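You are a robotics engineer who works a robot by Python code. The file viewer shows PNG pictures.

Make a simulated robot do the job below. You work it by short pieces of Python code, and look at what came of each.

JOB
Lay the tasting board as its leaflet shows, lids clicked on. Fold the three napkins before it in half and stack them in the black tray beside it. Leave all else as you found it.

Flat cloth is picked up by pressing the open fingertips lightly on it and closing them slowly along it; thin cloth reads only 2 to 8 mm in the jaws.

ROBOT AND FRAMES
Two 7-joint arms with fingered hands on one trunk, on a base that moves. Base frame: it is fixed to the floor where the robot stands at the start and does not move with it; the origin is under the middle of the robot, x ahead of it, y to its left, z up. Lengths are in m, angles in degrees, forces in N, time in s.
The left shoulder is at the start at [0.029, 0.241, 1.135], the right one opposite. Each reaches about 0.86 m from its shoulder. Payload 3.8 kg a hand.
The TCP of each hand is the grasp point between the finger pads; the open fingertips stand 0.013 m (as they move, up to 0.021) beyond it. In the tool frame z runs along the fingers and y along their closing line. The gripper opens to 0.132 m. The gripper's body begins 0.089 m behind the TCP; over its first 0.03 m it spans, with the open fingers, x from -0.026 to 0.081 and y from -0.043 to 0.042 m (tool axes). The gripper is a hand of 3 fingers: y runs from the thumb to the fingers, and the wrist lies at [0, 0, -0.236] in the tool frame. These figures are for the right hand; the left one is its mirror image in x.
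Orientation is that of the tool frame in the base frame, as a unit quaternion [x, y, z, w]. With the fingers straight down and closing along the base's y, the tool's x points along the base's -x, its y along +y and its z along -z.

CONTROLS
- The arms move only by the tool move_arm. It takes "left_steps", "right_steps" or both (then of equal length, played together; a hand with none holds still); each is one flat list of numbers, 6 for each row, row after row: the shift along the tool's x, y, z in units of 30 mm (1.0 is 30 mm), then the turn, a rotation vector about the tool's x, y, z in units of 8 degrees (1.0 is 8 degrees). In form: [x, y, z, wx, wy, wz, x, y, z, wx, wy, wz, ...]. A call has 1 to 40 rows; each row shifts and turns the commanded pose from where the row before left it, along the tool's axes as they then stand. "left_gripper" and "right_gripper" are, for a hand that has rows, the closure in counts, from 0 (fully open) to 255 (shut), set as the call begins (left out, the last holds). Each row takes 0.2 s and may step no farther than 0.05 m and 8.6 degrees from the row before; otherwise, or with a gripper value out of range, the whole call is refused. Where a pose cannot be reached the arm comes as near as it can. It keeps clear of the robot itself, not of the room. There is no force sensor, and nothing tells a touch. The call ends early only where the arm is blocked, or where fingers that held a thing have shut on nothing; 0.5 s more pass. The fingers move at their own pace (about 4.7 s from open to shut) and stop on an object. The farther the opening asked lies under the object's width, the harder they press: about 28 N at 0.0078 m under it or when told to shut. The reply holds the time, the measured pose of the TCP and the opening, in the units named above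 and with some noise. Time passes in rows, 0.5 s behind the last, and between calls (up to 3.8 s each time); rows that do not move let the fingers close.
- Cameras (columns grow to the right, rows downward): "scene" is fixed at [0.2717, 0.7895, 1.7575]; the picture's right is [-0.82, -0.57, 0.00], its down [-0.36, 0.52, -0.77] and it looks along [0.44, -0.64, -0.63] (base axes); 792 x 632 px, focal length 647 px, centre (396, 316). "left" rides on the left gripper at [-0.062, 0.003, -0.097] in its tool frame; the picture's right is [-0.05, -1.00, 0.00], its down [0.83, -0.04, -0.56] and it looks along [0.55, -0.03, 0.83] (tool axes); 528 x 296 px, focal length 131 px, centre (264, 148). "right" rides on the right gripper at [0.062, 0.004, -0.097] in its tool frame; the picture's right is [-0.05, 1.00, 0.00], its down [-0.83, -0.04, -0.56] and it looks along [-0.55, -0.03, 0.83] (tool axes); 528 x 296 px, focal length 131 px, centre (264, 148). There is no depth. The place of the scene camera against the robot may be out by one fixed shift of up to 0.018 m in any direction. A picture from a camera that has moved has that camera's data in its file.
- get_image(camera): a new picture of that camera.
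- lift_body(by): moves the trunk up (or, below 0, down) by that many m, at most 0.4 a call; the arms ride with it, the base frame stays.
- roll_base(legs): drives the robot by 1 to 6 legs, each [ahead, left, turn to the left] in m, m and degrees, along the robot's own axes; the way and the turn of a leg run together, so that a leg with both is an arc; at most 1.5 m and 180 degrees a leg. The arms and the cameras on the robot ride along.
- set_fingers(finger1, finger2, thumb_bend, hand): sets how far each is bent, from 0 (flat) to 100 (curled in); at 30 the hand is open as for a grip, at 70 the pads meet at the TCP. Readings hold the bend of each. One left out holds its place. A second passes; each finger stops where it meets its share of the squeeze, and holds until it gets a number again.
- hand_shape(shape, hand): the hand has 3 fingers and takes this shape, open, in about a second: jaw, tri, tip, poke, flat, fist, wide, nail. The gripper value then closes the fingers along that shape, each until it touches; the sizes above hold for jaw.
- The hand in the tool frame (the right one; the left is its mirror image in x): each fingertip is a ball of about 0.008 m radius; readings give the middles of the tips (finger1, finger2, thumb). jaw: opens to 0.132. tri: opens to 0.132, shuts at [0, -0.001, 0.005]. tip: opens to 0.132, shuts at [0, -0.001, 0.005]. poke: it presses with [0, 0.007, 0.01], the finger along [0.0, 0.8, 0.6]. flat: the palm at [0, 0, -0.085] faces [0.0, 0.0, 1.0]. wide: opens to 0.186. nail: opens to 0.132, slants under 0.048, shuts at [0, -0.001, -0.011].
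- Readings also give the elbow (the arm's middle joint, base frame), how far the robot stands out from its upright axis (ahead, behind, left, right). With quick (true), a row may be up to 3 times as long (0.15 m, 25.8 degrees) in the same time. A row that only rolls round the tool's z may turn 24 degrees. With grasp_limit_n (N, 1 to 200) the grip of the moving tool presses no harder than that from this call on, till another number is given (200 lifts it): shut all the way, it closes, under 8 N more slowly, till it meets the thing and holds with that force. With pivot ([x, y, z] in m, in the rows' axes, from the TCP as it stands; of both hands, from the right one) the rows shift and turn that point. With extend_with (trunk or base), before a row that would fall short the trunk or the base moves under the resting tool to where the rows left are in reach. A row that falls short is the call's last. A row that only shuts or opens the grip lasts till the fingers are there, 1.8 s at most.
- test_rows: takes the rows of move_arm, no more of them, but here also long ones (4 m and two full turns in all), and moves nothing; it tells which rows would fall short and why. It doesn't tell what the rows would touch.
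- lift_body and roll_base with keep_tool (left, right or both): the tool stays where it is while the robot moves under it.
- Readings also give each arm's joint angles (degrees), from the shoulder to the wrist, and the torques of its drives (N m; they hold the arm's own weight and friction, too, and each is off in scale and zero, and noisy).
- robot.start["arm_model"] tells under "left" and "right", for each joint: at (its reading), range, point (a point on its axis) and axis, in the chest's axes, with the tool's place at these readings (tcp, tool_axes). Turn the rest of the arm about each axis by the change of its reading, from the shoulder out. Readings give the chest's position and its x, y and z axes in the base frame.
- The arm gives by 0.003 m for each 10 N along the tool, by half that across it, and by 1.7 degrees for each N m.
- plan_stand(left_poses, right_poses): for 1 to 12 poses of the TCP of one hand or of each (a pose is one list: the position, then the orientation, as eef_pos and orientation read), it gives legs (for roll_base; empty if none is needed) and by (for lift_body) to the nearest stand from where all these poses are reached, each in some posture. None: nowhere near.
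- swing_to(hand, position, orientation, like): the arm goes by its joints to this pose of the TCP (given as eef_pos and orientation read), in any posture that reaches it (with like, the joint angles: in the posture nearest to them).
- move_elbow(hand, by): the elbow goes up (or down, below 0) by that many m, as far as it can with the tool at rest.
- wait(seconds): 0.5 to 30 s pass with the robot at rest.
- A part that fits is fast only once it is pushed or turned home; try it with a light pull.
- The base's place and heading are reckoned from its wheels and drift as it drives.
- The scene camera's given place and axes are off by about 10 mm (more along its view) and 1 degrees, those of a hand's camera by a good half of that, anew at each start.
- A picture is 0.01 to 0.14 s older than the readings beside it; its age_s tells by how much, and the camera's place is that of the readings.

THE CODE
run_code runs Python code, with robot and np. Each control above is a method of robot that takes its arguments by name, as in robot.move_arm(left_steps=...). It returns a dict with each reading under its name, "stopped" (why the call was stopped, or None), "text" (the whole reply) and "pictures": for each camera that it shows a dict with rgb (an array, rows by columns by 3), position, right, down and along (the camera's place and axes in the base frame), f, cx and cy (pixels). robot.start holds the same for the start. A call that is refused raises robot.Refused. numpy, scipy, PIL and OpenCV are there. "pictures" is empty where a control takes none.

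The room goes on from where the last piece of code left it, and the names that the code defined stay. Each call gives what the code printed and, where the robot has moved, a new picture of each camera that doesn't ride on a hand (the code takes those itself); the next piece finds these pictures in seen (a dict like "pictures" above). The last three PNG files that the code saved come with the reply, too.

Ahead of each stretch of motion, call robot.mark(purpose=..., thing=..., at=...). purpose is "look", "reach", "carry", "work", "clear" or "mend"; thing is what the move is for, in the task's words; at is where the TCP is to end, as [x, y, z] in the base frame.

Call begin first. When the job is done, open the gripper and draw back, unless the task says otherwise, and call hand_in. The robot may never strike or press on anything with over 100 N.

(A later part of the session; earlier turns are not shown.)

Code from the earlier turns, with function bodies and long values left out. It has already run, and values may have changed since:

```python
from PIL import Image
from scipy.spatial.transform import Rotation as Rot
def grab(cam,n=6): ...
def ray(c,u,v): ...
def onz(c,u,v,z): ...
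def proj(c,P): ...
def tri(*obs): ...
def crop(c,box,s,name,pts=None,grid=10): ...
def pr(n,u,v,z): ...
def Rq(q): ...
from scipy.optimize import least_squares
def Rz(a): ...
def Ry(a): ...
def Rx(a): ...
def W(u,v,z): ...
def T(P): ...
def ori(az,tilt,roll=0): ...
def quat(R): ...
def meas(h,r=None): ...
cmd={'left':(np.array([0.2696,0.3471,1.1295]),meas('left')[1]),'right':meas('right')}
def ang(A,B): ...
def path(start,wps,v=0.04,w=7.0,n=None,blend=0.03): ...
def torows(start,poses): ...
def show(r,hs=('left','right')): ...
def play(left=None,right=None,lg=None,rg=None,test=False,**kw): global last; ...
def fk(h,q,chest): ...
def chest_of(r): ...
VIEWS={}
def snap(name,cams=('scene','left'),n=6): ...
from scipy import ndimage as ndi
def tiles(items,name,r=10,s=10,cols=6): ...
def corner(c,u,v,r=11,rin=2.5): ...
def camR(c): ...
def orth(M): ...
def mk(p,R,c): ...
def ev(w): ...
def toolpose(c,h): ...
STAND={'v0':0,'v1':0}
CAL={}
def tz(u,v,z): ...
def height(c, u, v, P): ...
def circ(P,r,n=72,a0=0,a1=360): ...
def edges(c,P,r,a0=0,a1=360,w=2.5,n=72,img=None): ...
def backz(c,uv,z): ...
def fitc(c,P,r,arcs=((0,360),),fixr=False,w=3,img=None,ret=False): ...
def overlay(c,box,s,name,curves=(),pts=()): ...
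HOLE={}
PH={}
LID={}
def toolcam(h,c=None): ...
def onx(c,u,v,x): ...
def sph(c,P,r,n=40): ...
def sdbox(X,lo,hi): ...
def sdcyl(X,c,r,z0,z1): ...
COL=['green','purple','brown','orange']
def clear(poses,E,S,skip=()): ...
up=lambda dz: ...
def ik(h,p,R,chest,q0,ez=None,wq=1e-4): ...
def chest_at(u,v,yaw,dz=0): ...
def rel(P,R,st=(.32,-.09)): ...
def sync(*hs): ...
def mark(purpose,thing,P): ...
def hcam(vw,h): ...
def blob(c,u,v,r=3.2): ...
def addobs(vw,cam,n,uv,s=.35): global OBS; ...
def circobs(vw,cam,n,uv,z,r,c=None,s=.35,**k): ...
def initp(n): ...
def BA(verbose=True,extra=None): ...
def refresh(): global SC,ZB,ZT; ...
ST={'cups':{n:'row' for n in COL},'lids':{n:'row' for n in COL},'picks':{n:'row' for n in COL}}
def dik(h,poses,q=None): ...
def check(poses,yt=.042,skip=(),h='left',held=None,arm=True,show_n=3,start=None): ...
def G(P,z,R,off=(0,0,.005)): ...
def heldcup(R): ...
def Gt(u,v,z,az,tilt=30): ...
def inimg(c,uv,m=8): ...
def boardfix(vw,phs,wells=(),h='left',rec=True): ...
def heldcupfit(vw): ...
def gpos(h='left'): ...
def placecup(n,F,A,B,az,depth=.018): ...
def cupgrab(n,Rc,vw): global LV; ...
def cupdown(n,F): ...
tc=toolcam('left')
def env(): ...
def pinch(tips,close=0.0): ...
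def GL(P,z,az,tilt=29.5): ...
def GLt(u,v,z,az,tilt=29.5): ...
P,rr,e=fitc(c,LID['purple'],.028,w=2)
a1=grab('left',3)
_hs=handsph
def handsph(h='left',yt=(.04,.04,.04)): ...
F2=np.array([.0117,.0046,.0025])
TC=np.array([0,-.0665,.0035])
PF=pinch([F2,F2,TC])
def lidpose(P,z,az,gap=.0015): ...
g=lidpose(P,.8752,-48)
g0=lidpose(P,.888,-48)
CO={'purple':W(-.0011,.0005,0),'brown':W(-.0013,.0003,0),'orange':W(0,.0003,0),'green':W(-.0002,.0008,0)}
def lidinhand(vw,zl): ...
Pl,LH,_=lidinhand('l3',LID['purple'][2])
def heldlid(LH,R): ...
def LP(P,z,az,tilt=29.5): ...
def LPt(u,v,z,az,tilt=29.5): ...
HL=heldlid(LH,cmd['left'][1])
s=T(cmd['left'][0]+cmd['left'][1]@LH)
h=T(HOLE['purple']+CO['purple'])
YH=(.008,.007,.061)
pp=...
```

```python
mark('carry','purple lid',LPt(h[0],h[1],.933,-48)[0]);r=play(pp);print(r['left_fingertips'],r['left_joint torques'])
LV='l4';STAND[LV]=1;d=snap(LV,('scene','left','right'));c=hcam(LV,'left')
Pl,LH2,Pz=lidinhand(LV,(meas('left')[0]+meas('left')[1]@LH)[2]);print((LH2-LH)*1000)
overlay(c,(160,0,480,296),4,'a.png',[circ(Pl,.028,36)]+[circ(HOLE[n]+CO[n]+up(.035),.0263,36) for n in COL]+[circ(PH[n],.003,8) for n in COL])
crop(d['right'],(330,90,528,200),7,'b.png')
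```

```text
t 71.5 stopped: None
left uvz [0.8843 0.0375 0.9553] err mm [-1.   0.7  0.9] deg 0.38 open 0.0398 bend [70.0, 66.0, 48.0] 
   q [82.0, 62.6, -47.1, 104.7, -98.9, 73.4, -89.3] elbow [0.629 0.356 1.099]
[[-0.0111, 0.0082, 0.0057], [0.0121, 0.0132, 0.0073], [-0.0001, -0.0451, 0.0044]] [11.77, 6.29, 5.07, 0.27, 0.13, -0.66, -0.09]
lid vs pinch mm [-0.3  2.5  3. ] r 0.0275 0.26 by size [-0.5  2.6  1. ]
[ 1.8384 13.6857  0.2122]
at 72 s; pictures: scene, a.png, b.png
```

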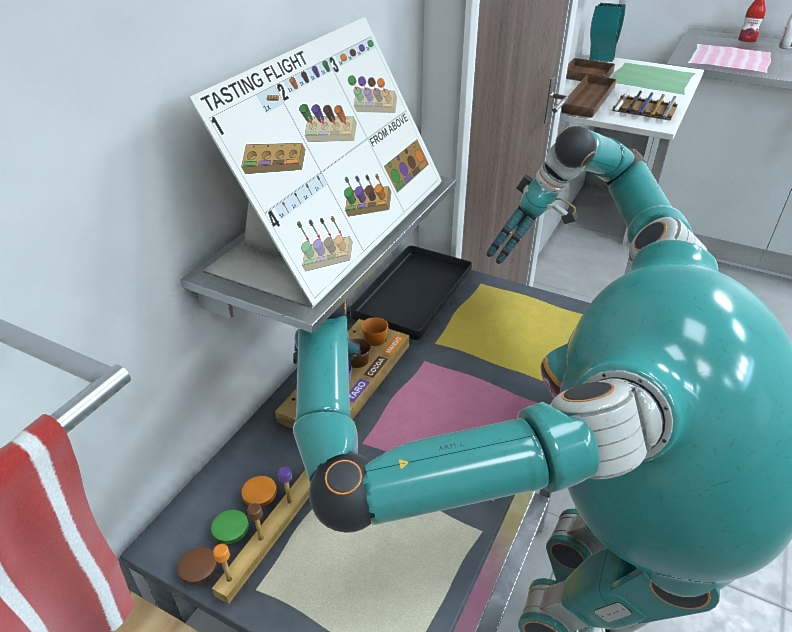

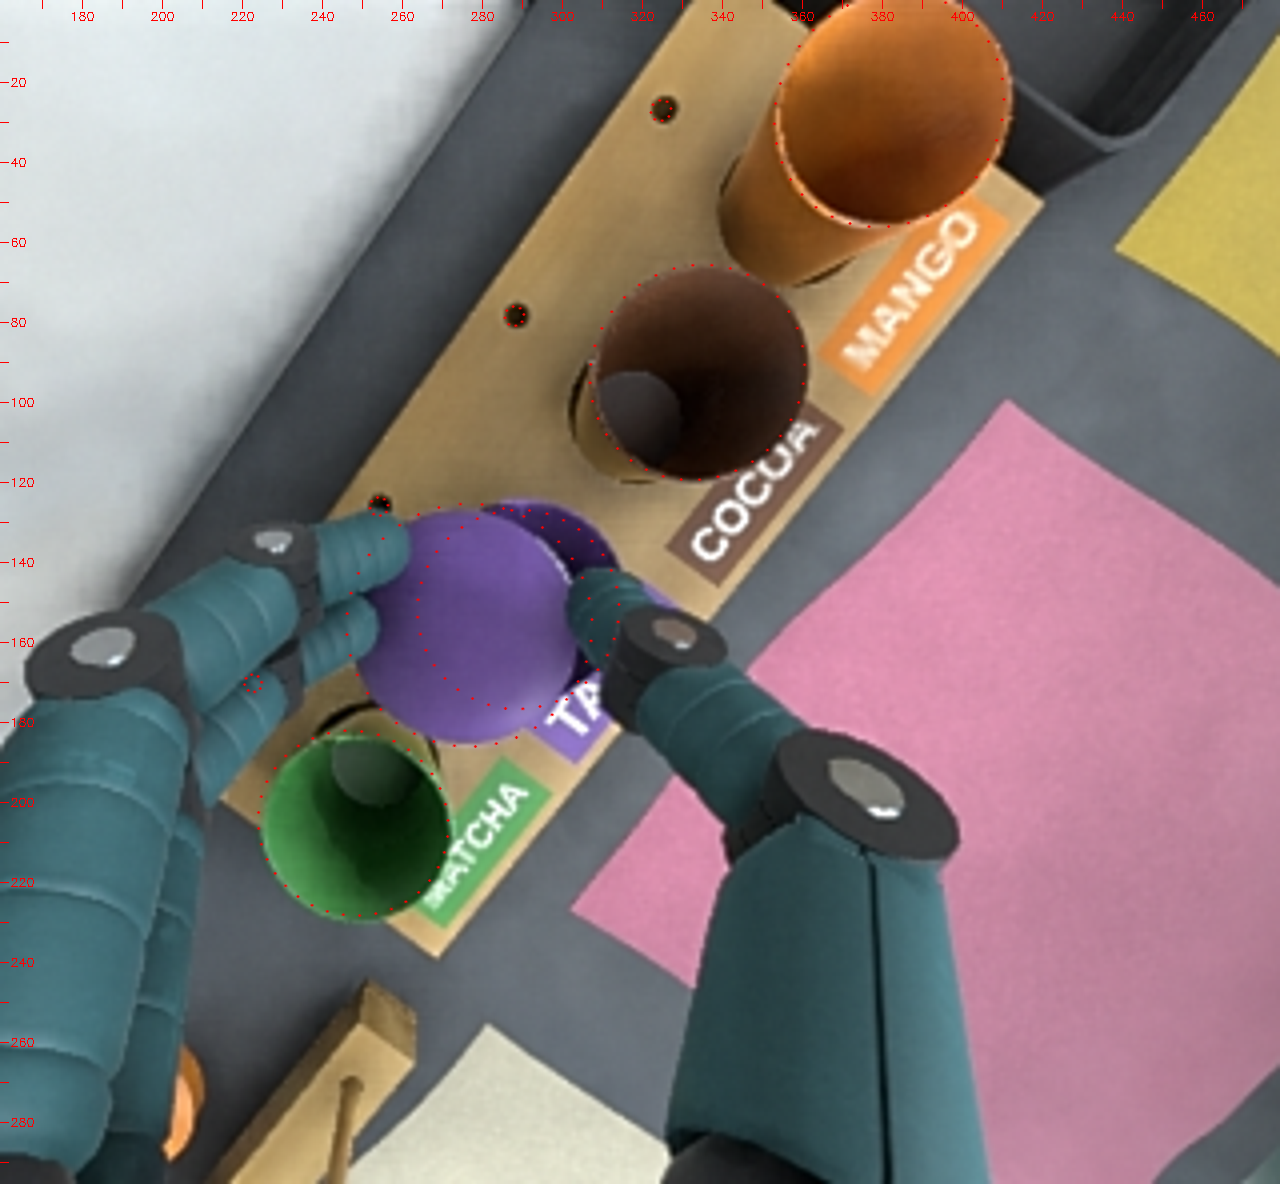

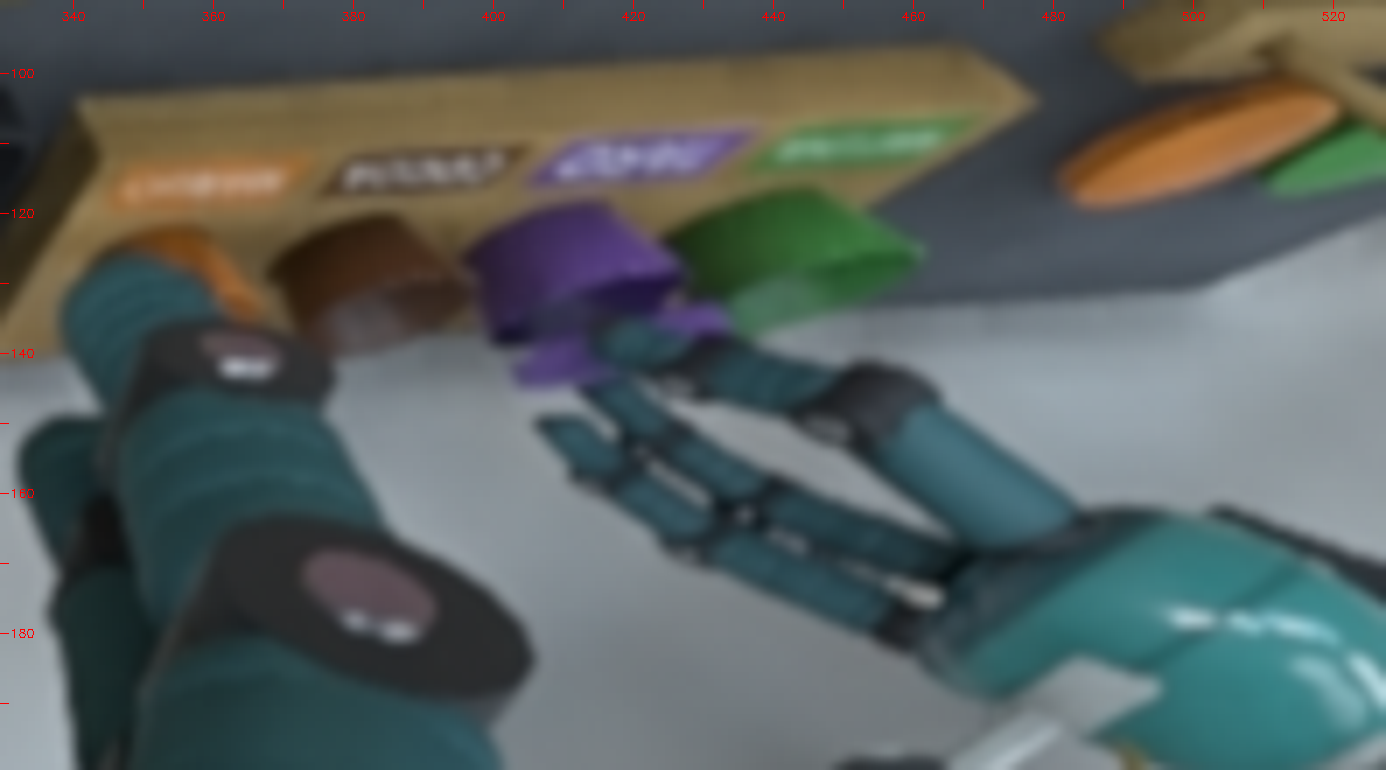

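```python
last=robot.set_fingers(finger1=62,finger2=64,hand='left');print(last['time'],last['left_fingertips'],last['left_bend'])
LV='l5';STAND[LV]=1;d=snap(LV,('scene','left','right'));c=hcam(LV,'left')
F=boardfix(LV,['brown','orange'])
Pl,LH2,Pz=lidinhand(LV,None);print(LH2)
overlay(c,(200,80,380,230),7,'a.png',[circ(Pl,.028,36)]+[circ(F(HOLE[n]+CO[n])+up(.035),.0263,36) for n in COL])
crop(d['right'],(370,100,470,170),12,'b.png')
```

```text
72.9 [[-0.0119, 0.0206, 0.005], [0.0125, 0.0171, 0.0074], [-0.0003, -0.0453, 0.004]] [62.0, 64.0, 48.0]
board shift mm [-1.13 -0.41  0.66] yaw -0.12 res px [ 0.  0. -0. -0.]
lid vs pinch mm [-1.4  2.5  1.5] r 0.0270 0.17 by size [-1.9  2.9 -2.8]
[ 0.0078 -0.0138  0.003 ]
at 73 s; pictures: scene, a.png, b.png
```

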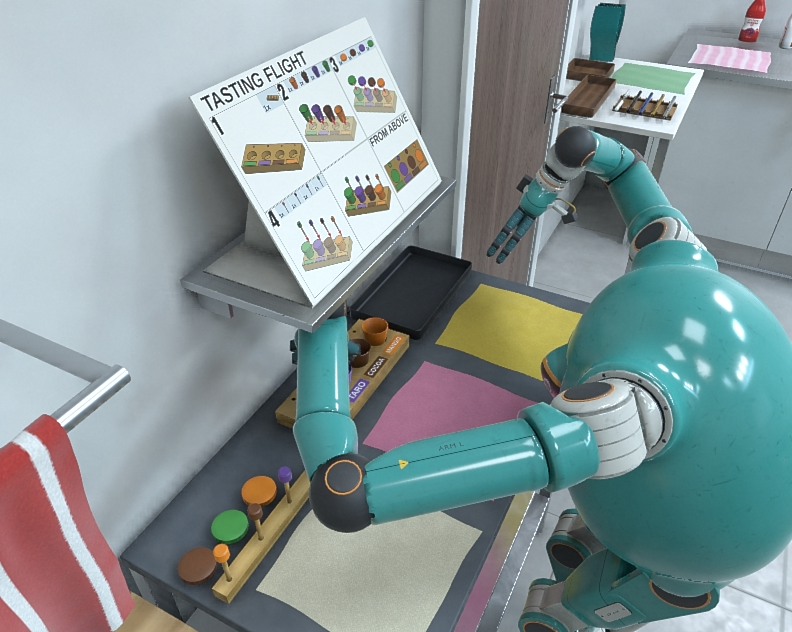

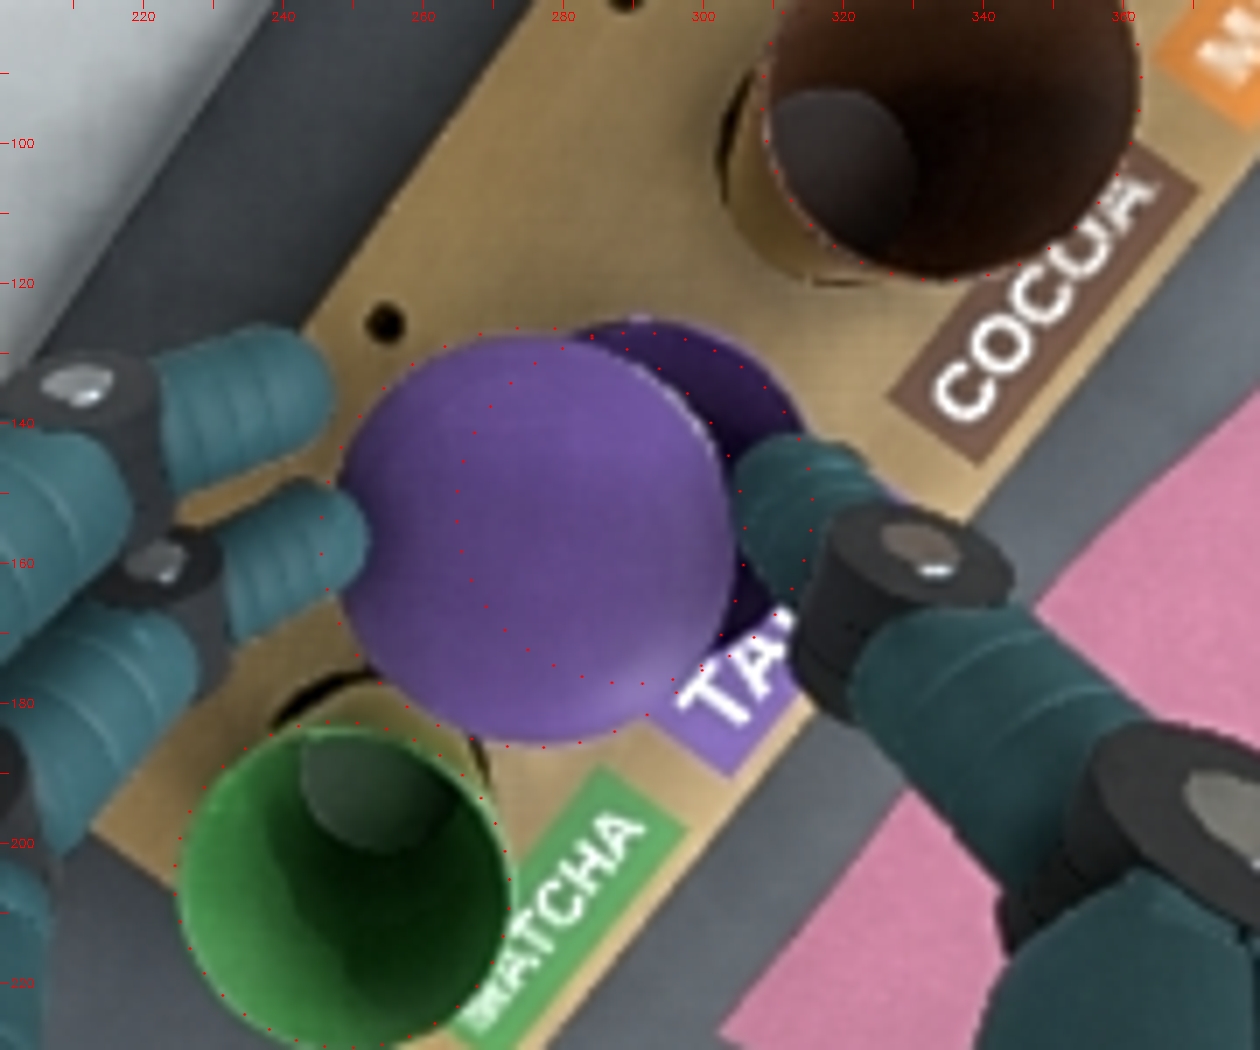

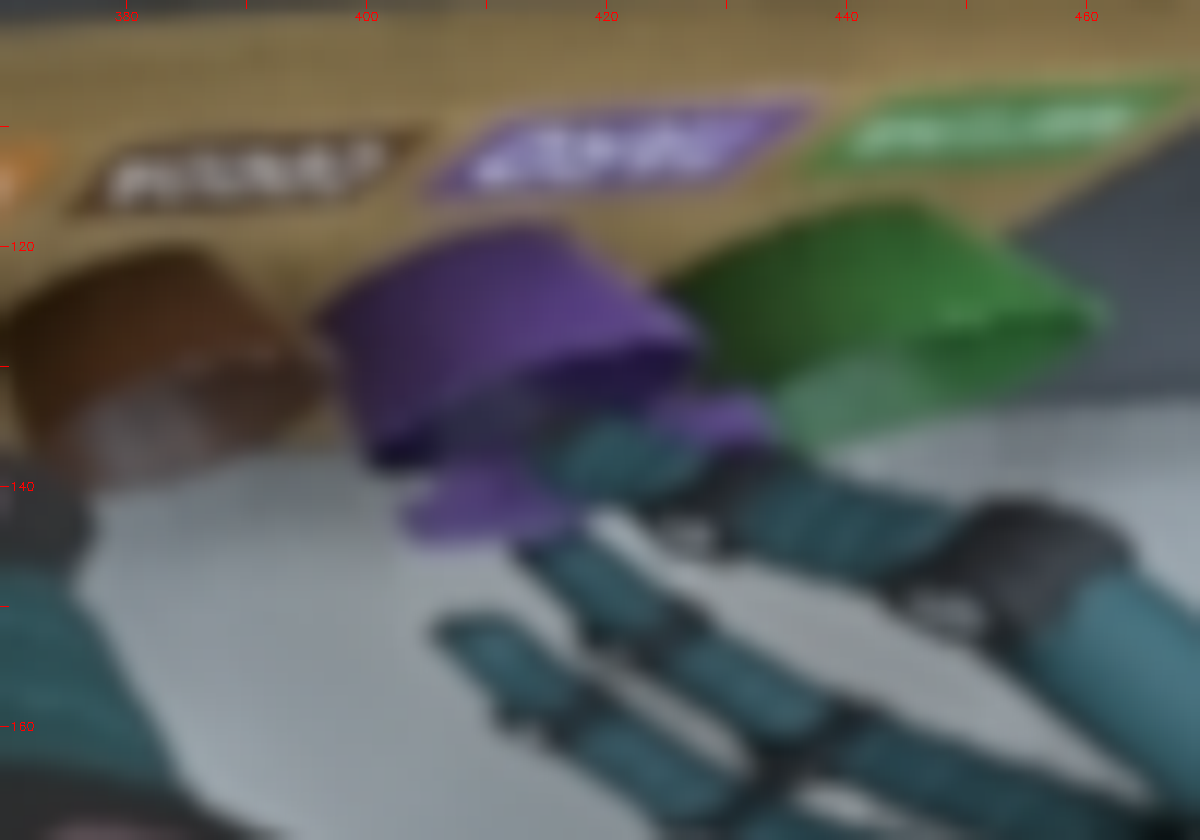

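```python
def pixedges(c,uv0,rp,arcs,w=3,step=4):
    out=[];im=c['rgb'].astype(np.float32);ts=np.arange(-w-.5,w+.51,.125)
    for a0,a1 in arcs:
        for a in np.radians(np.arange(a0,a1,step)):
            N=np.array([np.cos(a),-np.sin(a)]);pts=np.array(uv0)+(rp+ts)[:,None]*N
            pf=np.stack([ndi.map_coordinates(im[...,k],[pts[:,1],pts[:,0]],order=3) for k in range(3)],-1)
            g=np.linalg.norm(pf[8:]-pf[:-8],axis=1);out.append(np.array(uv0)+(rp+ts[4:-4][g.argmax()])*N)
    return np.array(out)
def fitdisc(c,E,P0,r=.02795,tilt=None):
    d=c['along']+np.outer((E[:,0]-c['cx'])/c['f'],c['right'])+np.outer((E[:,1]-c['cy'])/c['f'],c['down'])
    def f(x):
        n=W(np.radians(x[3]),np.radians(x[4]),1);n/=np.linalg.norm(n);P=P0+x[:3]/1000
        X=c['position']+d*(((P-c['position'])@n)/(d@n))[:,None]
        return np.r_[(np.linalg.norm(X-P,axis=1)-r)*1000,(x[3:]-(0 if tilt is None else tilt))*(1 if tilt is None else .001)]
    s=least_squares(f,np.r_[0,0,0,(np.zeros(2) if tilt is None else tilt)],loss='cauchy',f_scale=.25);return P0+s.x[:3]/1000,s.x[3:].round(1),np.median(np.abs(s.fun[:-2])).round(3)
ims=[]
for vw,uv,rp,arcs in (('l3',(292,154.5),30.5,((25,150),(205,335))),('l4',(276.5,156),29,((30,115),(205,335))),('l5',(276.5,156.3),28.7,((-60,155),(200,300)))):
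    c=hcam(vw,'left');E=pixedges(c,uv,rp,arcs,w=2.2);p,R=toolpose(VIEWS[vw]['left'],'left');tp=np.array(VIEWS[vw]['r']['left_fingertips'])@R.T+p
    P0_=onz(c,*uv,tp[1:,2].mean());print(vw,'tips',T(tp).round(4).tolist())
    for tl in (None,np.array([8,8.]),np.array([-8,-8.]),np.array([8,-8.]),np.array([-8,8.])):
        P,tt,e=fitdisc(c,E,P0_,tilt=tl);print('   ',T(P),tt,e)
    ims.append(crop(c,(235,115,335,195),6,'t.png',E))
Image.fromarray(np.hstack(ims)).save('a.png')
a=crop(VIEWS['l4']['right'],(390,112,450,152),13,'t.png');b=crop(VIEWS['l5']['right'],(390,112,450,152),13,'t.png');Image.fromarray(np.hstack([a,b])).save('b.png')
print(T(F(HOLE['purple']+CO['purple'])))
```

```text
l3 tips [[0.8948, 0.2006, 0.8842], [0.8827, 0.2177, 0.8743], [0.8324, 0.1706, 0.875]]
    [0.8561 0.1937 0.8774] [0.1 0.1] 0.106
    [0.8564 0.194  0.8774] [1.9 3.4] 0.075
    [0.8564 0.194  0.8774] [1.9 3.4] 0.075
    [0.8564 0.194  0.8774] [1.9 3.4] 0.075
    [0.8564 0.194  0.8774] [1.9 3.4] 0.075
l4 tips [[0.8983, 0.0318, 0.9564], [0.8925, 0.0513, 0.9441], [0.8486, 0.0112, 0.9483]]
    [0.8698 0.0351 0.9437] [ 0.1 -0. ] 0.272
    [0.871 0.036 0.947] [ 4.9 11.1] 0.164
    [0.8713 0.0326 0.9469] [  8. -22.] 0.171
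    [0.8713 0.0326 0.9469] [  8. -22.] 0.171
    [0.871 0.036 0.947] [ 4.9 11.1] 0.164
l5 tips [[0.9089, 0.0384, 0.9578], [0.8957, 0.0538, 0.9435], [0.8485, 0.0112, 0.9483]]
    [0.8702 0.0356 0.9444] [ 0.2 -0. ] 0.269
    [0.8712 0.036  0.9444] [10.4  6.1] 0.161
    [0.8703 0.0338 0.9442] [  2.5 -15.8] 0.155
    [0.8703 0.0338 0.9442] [  2.5 -15.8] 0.155
    [0.8712 0.036  0.9444] [10.4  6.1] 0.162
[0.8593 0.0237 0.8961]
at 73 s; pictures: a.png, t.png, b.png
```

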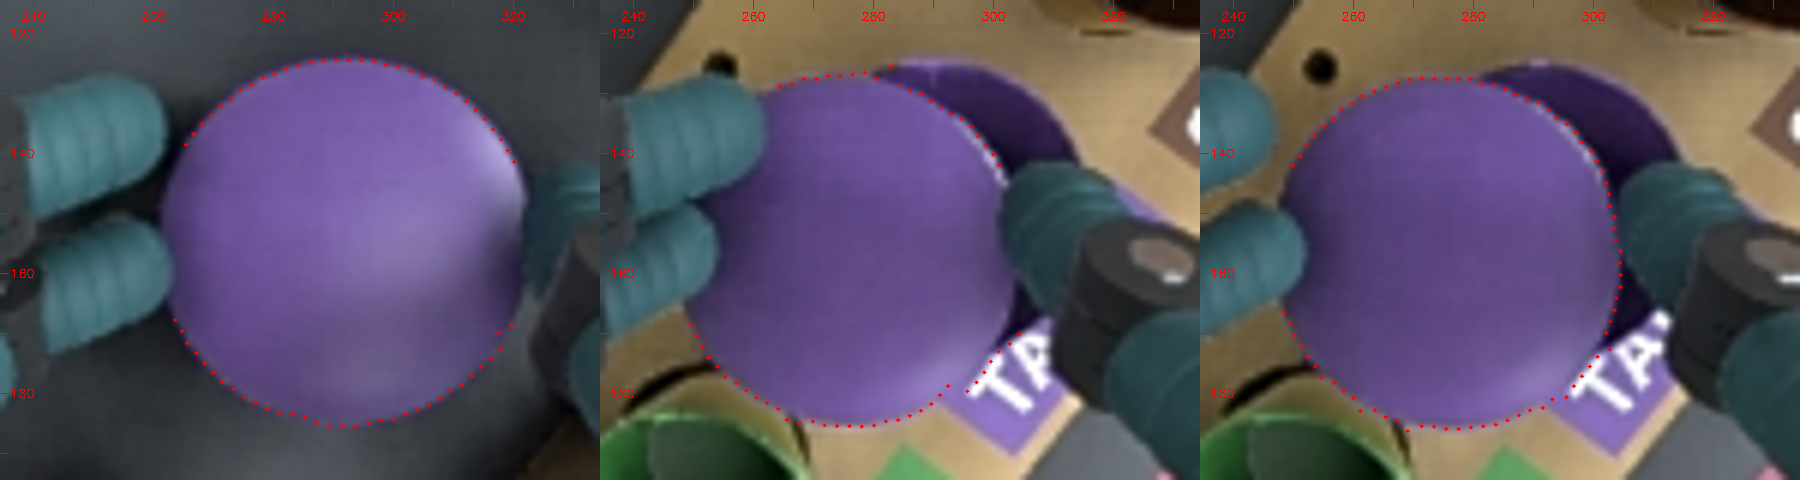

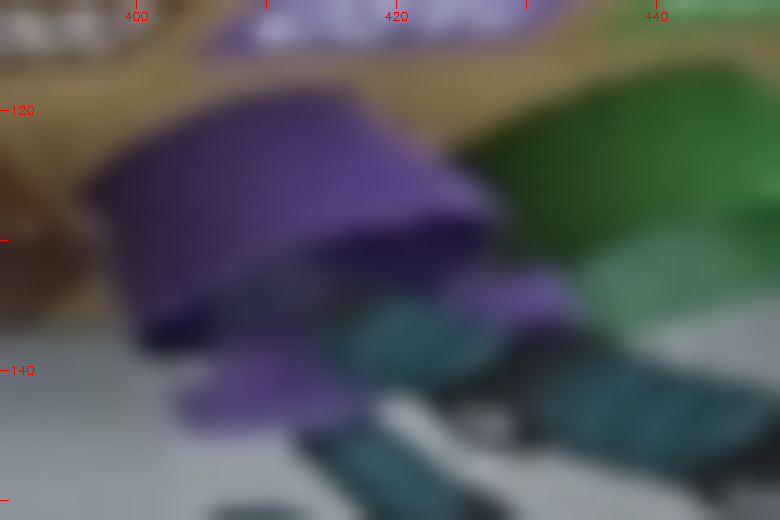

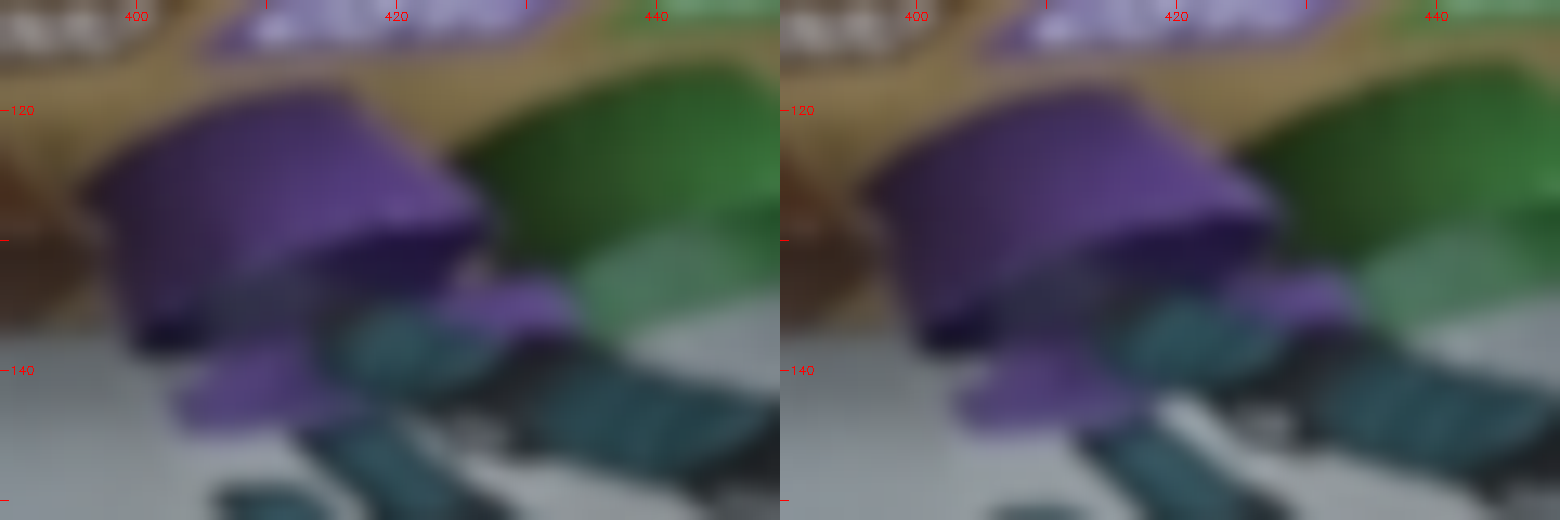

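```python
mark('mend','purple lid',cmd['left'][0])
last=robot.set_fingers(finger2=59,finger1=58,thumb_bend=41,hand='left');print(last['time'],last['left_fingertips'],last['left_bend'])
def lidlook(vw,P0_,arcs=((-50,150),(205,320)),rec=('left',)):
    STAND[vw]=1;d=snap(vw,rec);c=hcam(vw,'left');p,R=toolpose(d['left'],'left');tp=np.array(d['r']['left_fingertips'])@R.T+p
    P=np.array(P0_,float)
    for w in (5,2):
        uv=proj(c,P);rp=c['f']*.028/((P-c['position'])@c['along']);E=pixedges(c,uv,rp,arcs,w=w);P,tt,e=fitdisc(c,E,P)
    print('lid',T(P),'res',e,'| free tilt:',[(T(a).round(4).tolist(),b.tolist(),float(k)) for a,b,k in (fitdisc(c,E,P,tilt=np.array(t0,float)) for t0 in ((5,5),(-5,-5)))])
    print('tips - lid mm',((T(tp)-T(P))*1000).round(1).tolist())
    x,y=np.round(uv).astype(int);crop(c,(x-75,y-60,x+75,y+60),7,'a.png',E);return P,tp
Pl,tp=lidlook('l6',W(.870,.035,.944),rec=('left','right'));crop(VIEWS['l6']['right'],(390,112,450,152),13,'b.png')
```

```text
73.7 [[-0.0118, 0.0288, 0.0042], [0.0117, 0.025, 0.0047], [-0.0003, -0.0579, 0.0039]] [57.0, 59.0, 43.0]
lid [0.865  0.0337 0.9365] res 0.908 | free tilt: [([0.8653, 0.0348, 0.9414], [-4.0, 16.6], 0.389), ([0.8653, 0.0348, 0.9414], [-4.0, 16.6], 0.389)]
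tips - lid mm [[50.5, 9.6, 22.5], [36.9, 24.8, 10.3], [-27.0, -29.4, 10.9]]
at 74 s; pictures: scene, a.png, b.png
```

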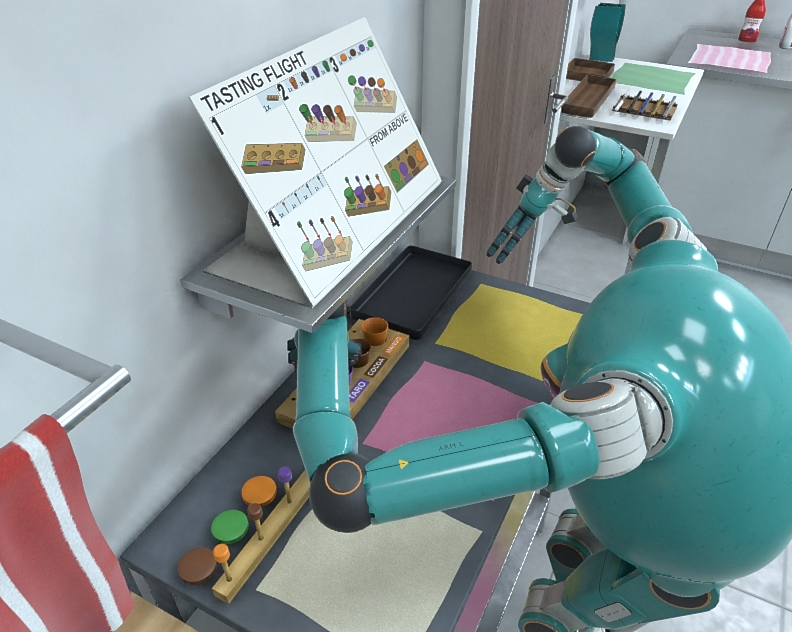

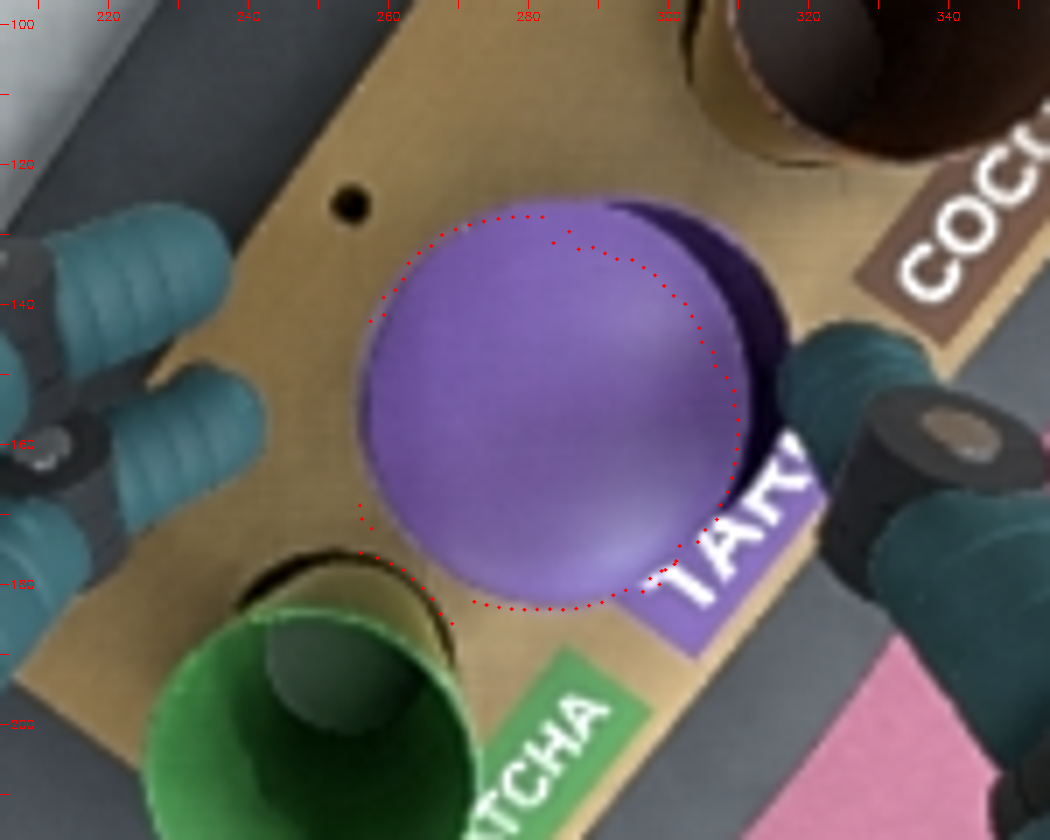

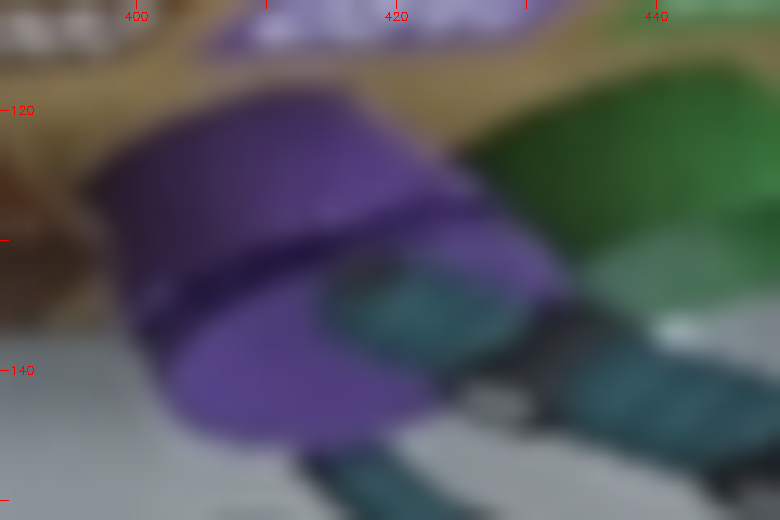

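```python
c=hcam('l6','left');E=pixedges(c,(283.7,154),28.3,((-180,70),(100,180)),w=2.2)
for t0 in ((0,0),(-10,-10),(10,10)):
    P,tt,e=fitdisc(c,E,W(.865,.03,.941),tilt=np.array(t0,float));print(T(P),tt,e)
Ec=pixedges(c,(291,151),26.3,((25,75),),w=2)
print('cup',T(F(HOLE['purple']+CO['purple'])))
Cp=F(HOLE['purple']+CO['purple'])+up(.0345)
overlay(c,(235,105,345,200),9,'a.png',[circ(Cp,.0263,48)])
last['left_fingertips'],last['left_bend']
```

```text
[0.8642 0.0277 0.9427] [ -9.8 -11.5] 0.221
[0.8642 0.0277 0.9427] [ -9.8 -11.5] 0.221
[0.8677 0.0296 0.9423] [28.5  8.4] 0.209
cup [0.8593 0.0237 0.8961]
at 74 s; pictures: a.png
```

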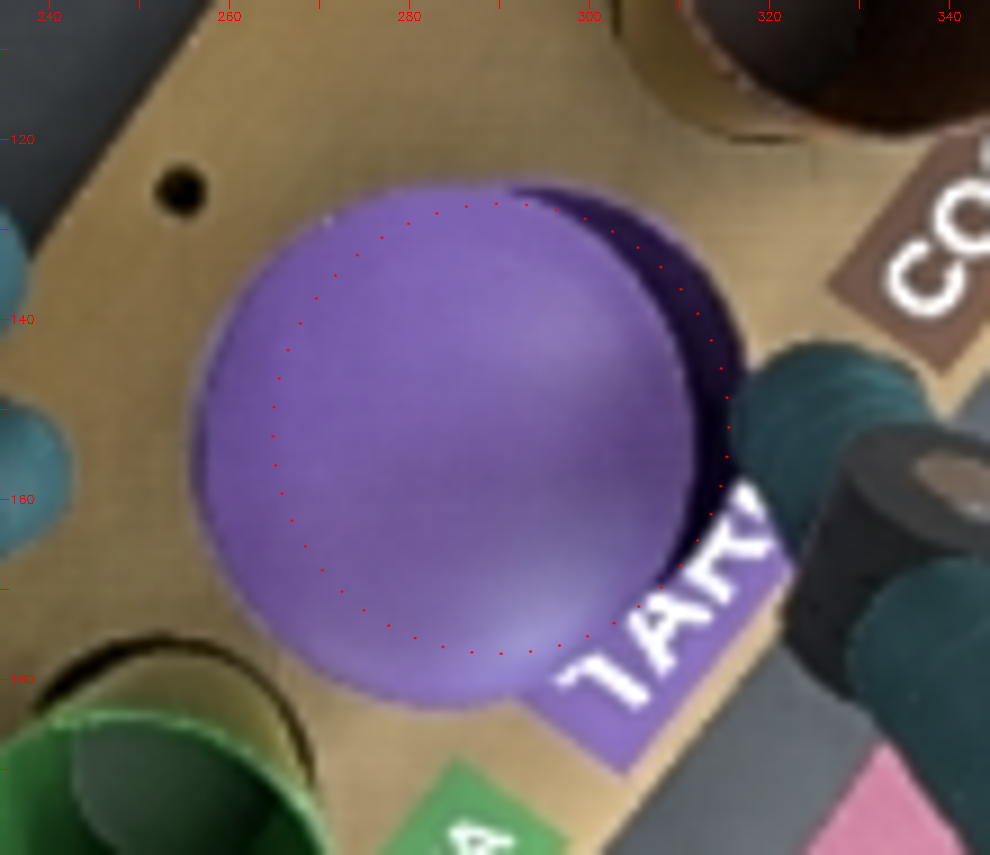

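```python
STAND['l7']=1;d=snap('l7',('left',));c=hcam('l7','left');print(np.abs(d['left']['rgb'][120:190,250:320].astype(float)-VIEWS['l6']['left']['rgb'][120:190,250:320]).mean())
E=pixedges(c,(283.7,154),28.3,((-180,70),(100,180)),w=2.2);Pl,tt,e=fitdisc(c,E,W(.865,.03,.941),tilt=np.array([-10.,-10.]));print(T(Pl),tt,e)
Ec=pixedges(c,(292,150.3),26.3,((18,85),),w=2);X=backz(c,Ec,Cp[2])
s_=least_squares(lambda x:np.r_[(np.linalg.norm(X[:,:2]-x,axis=1)-.0263)*1000,(x-Cp[:2])*150],Cp[:2]);Cn=np.r_[s_.x,Cp[2]];print('cup now',T(Cn))
def tipw(j,h='left'): p,R=meas(h);return p+R@np.array(last[h+'_fingertips'][j])
def shift(dv,h='left'): return (cmd[h][0]+dv,cmd[h][1])
dirn=(Cn-Pl)*[1,1,0];off=np.linalg.norm(dirn);dirn/=off;print(off,T(dirn))
b0=Pl-dirn*(.027+.008+.002);b0[2]=.9475;b1=b0+dirn*(.002+off+.001)
f2=tipw(1);pp=path(cmd['left'],[shift(b0-f2)],n=2)+path(shift(b0-f2),[shift(b1-f2)],n=4)
check(pp,yt=(.029,.025,.058),arm=False)
mark('mend','purple lid',pp[-1][0]);play(pp)
STAND['l8']=1;d=snap('l8',('left','right'));c=hcam('l8','left')
overlay(c,(215,95,345,205),8,'a.png',[circ(Cn,.0263,48)]);crop(d['right'],(390,112,450,152),13,'b.png')
```

```text
0.9293877551020409
[0.8642 0.0277 0.9428] [ -9.9 -11.5] 0.218
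cup now [0.8579 0.0208 0.9306]
0.009330130278893841 [-0.6655 -0.7464  0.    ]
  clear 6 rows [(5, 'shelf', 2), (9, 'cuppurple', 6), (22, 'cupgreen', 2)]
t 75.2 stopped: None
left uvz [0.8638 0.0253 0.956 ] err mm [-0.8  0.6  1. ] deg 0.38 open 0.0735 bend [57.0, 59.0, 43.0] 
   q [81.7, 62.9, -47.2, 109.5, -100.2, 73.9, -84.7] elbow [0.627 0.357 1.099]
at 75 s; pictures: scene, a.png, b.png
```

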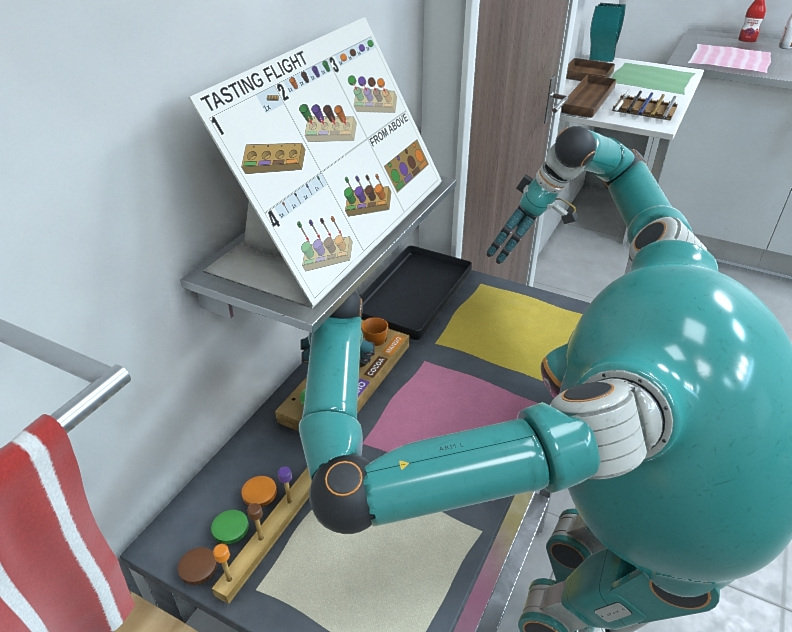

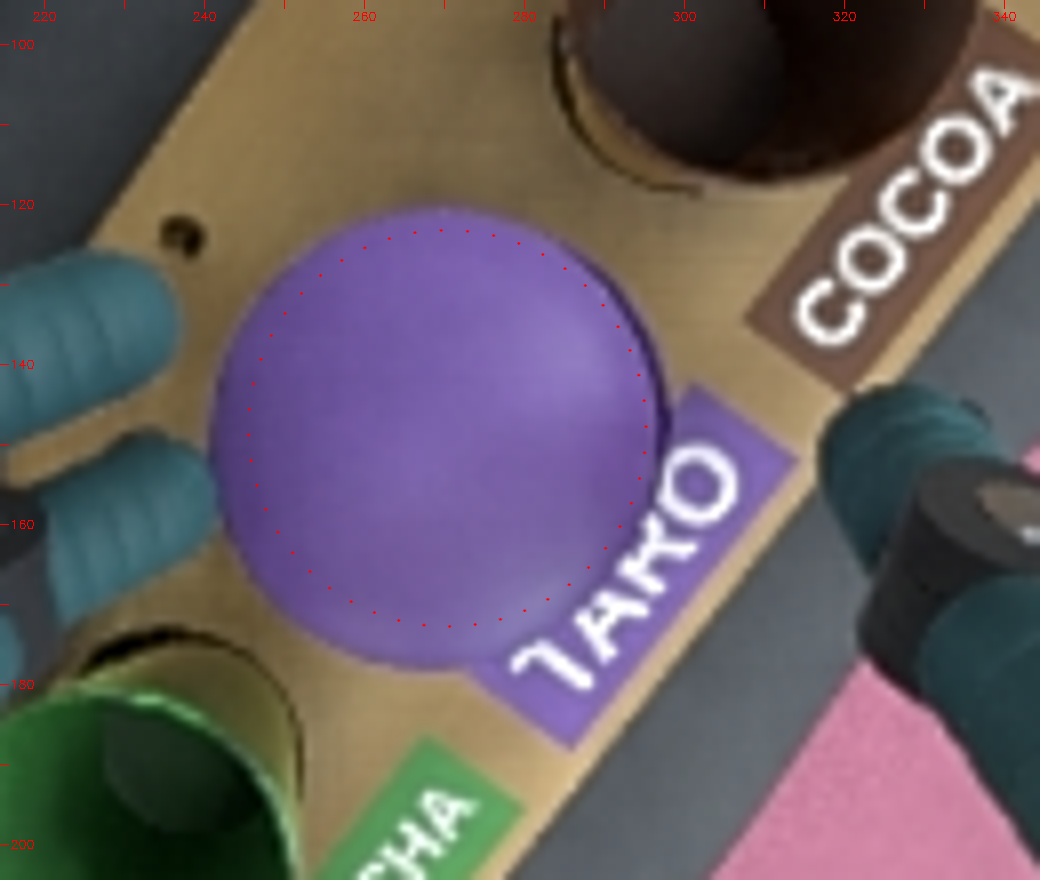

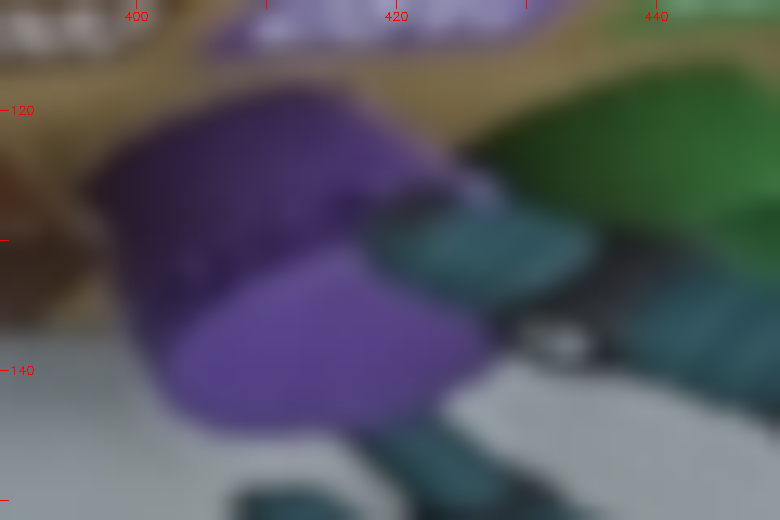

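```python
d=snap('l8',('left','right'),n=12);c=hcam('l8','left')
E=pixedges(c,(268.5,149.3),28.3,((-165,-10),(65,170)),w=2.2);E=np.vstack([E,pixedges(c,(268,149.3),28,((-5,55),),w=.9)])
for t0 in ((0,0),(-10,-10),(10,10)):
    P,tt,e=fitdisc(c,E,W(.858,.022,.941),tilt=np.array(t0,float));print(T(P),tt,e)
Pl,tt,e=fitdisc(c,E,W(.858,.022,.941),tilt=np.array([-10.,-10]))
def disc(P,tt,r,dz=0,n=40):
    nn=W(np.radians(tt[0]),np.radians(tt[1]),1);nn/=np.linalg.norm(nn);w=np.cross([0,0,1],nn);return (circ([0,0,dz],r,n))@Rot.from_rotvec(w).as_matrix().T+P
a=crop(c,(230,110,310,190),9,'t.png',E)
F=boardfix('l8',['brown','orange'],rec=False)
cr=dict(CAL['cams'][('v3','right')],rgb=d['right']['rgb'])
b=overlay(cr,(365,105,465,155),14.4,'t.png',[disc(Pl,tt,.028)]+[circ(F(HOLE[n]+CO[n])+up(.0345),.0263,24) for n in ('green','brown')])
Image.fromarray(a).save('a.png');Image.fromarray(b).save('b.png')
print(T(tipw(1)),T(F(HOLE['purple'])))
```

```text
[0.8578 0.0212 0.9428] [-11.2 -11. ] 0.111
[0.8578 0.0212 0.9428] [-11.2 -11. ] 0.111
[0.8604 0.0226 0.9428] [15.6  2.4] 0.112
board shift mm [-1.06 -0.34  0.04] yaw -0.12 res px [ 0.  0. -0. -0.]
[0.882  0.0472 0.9472] [0.8605 0.0233 0.8955]
at 75 s; pictures: t.png, a.png, b.png
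```

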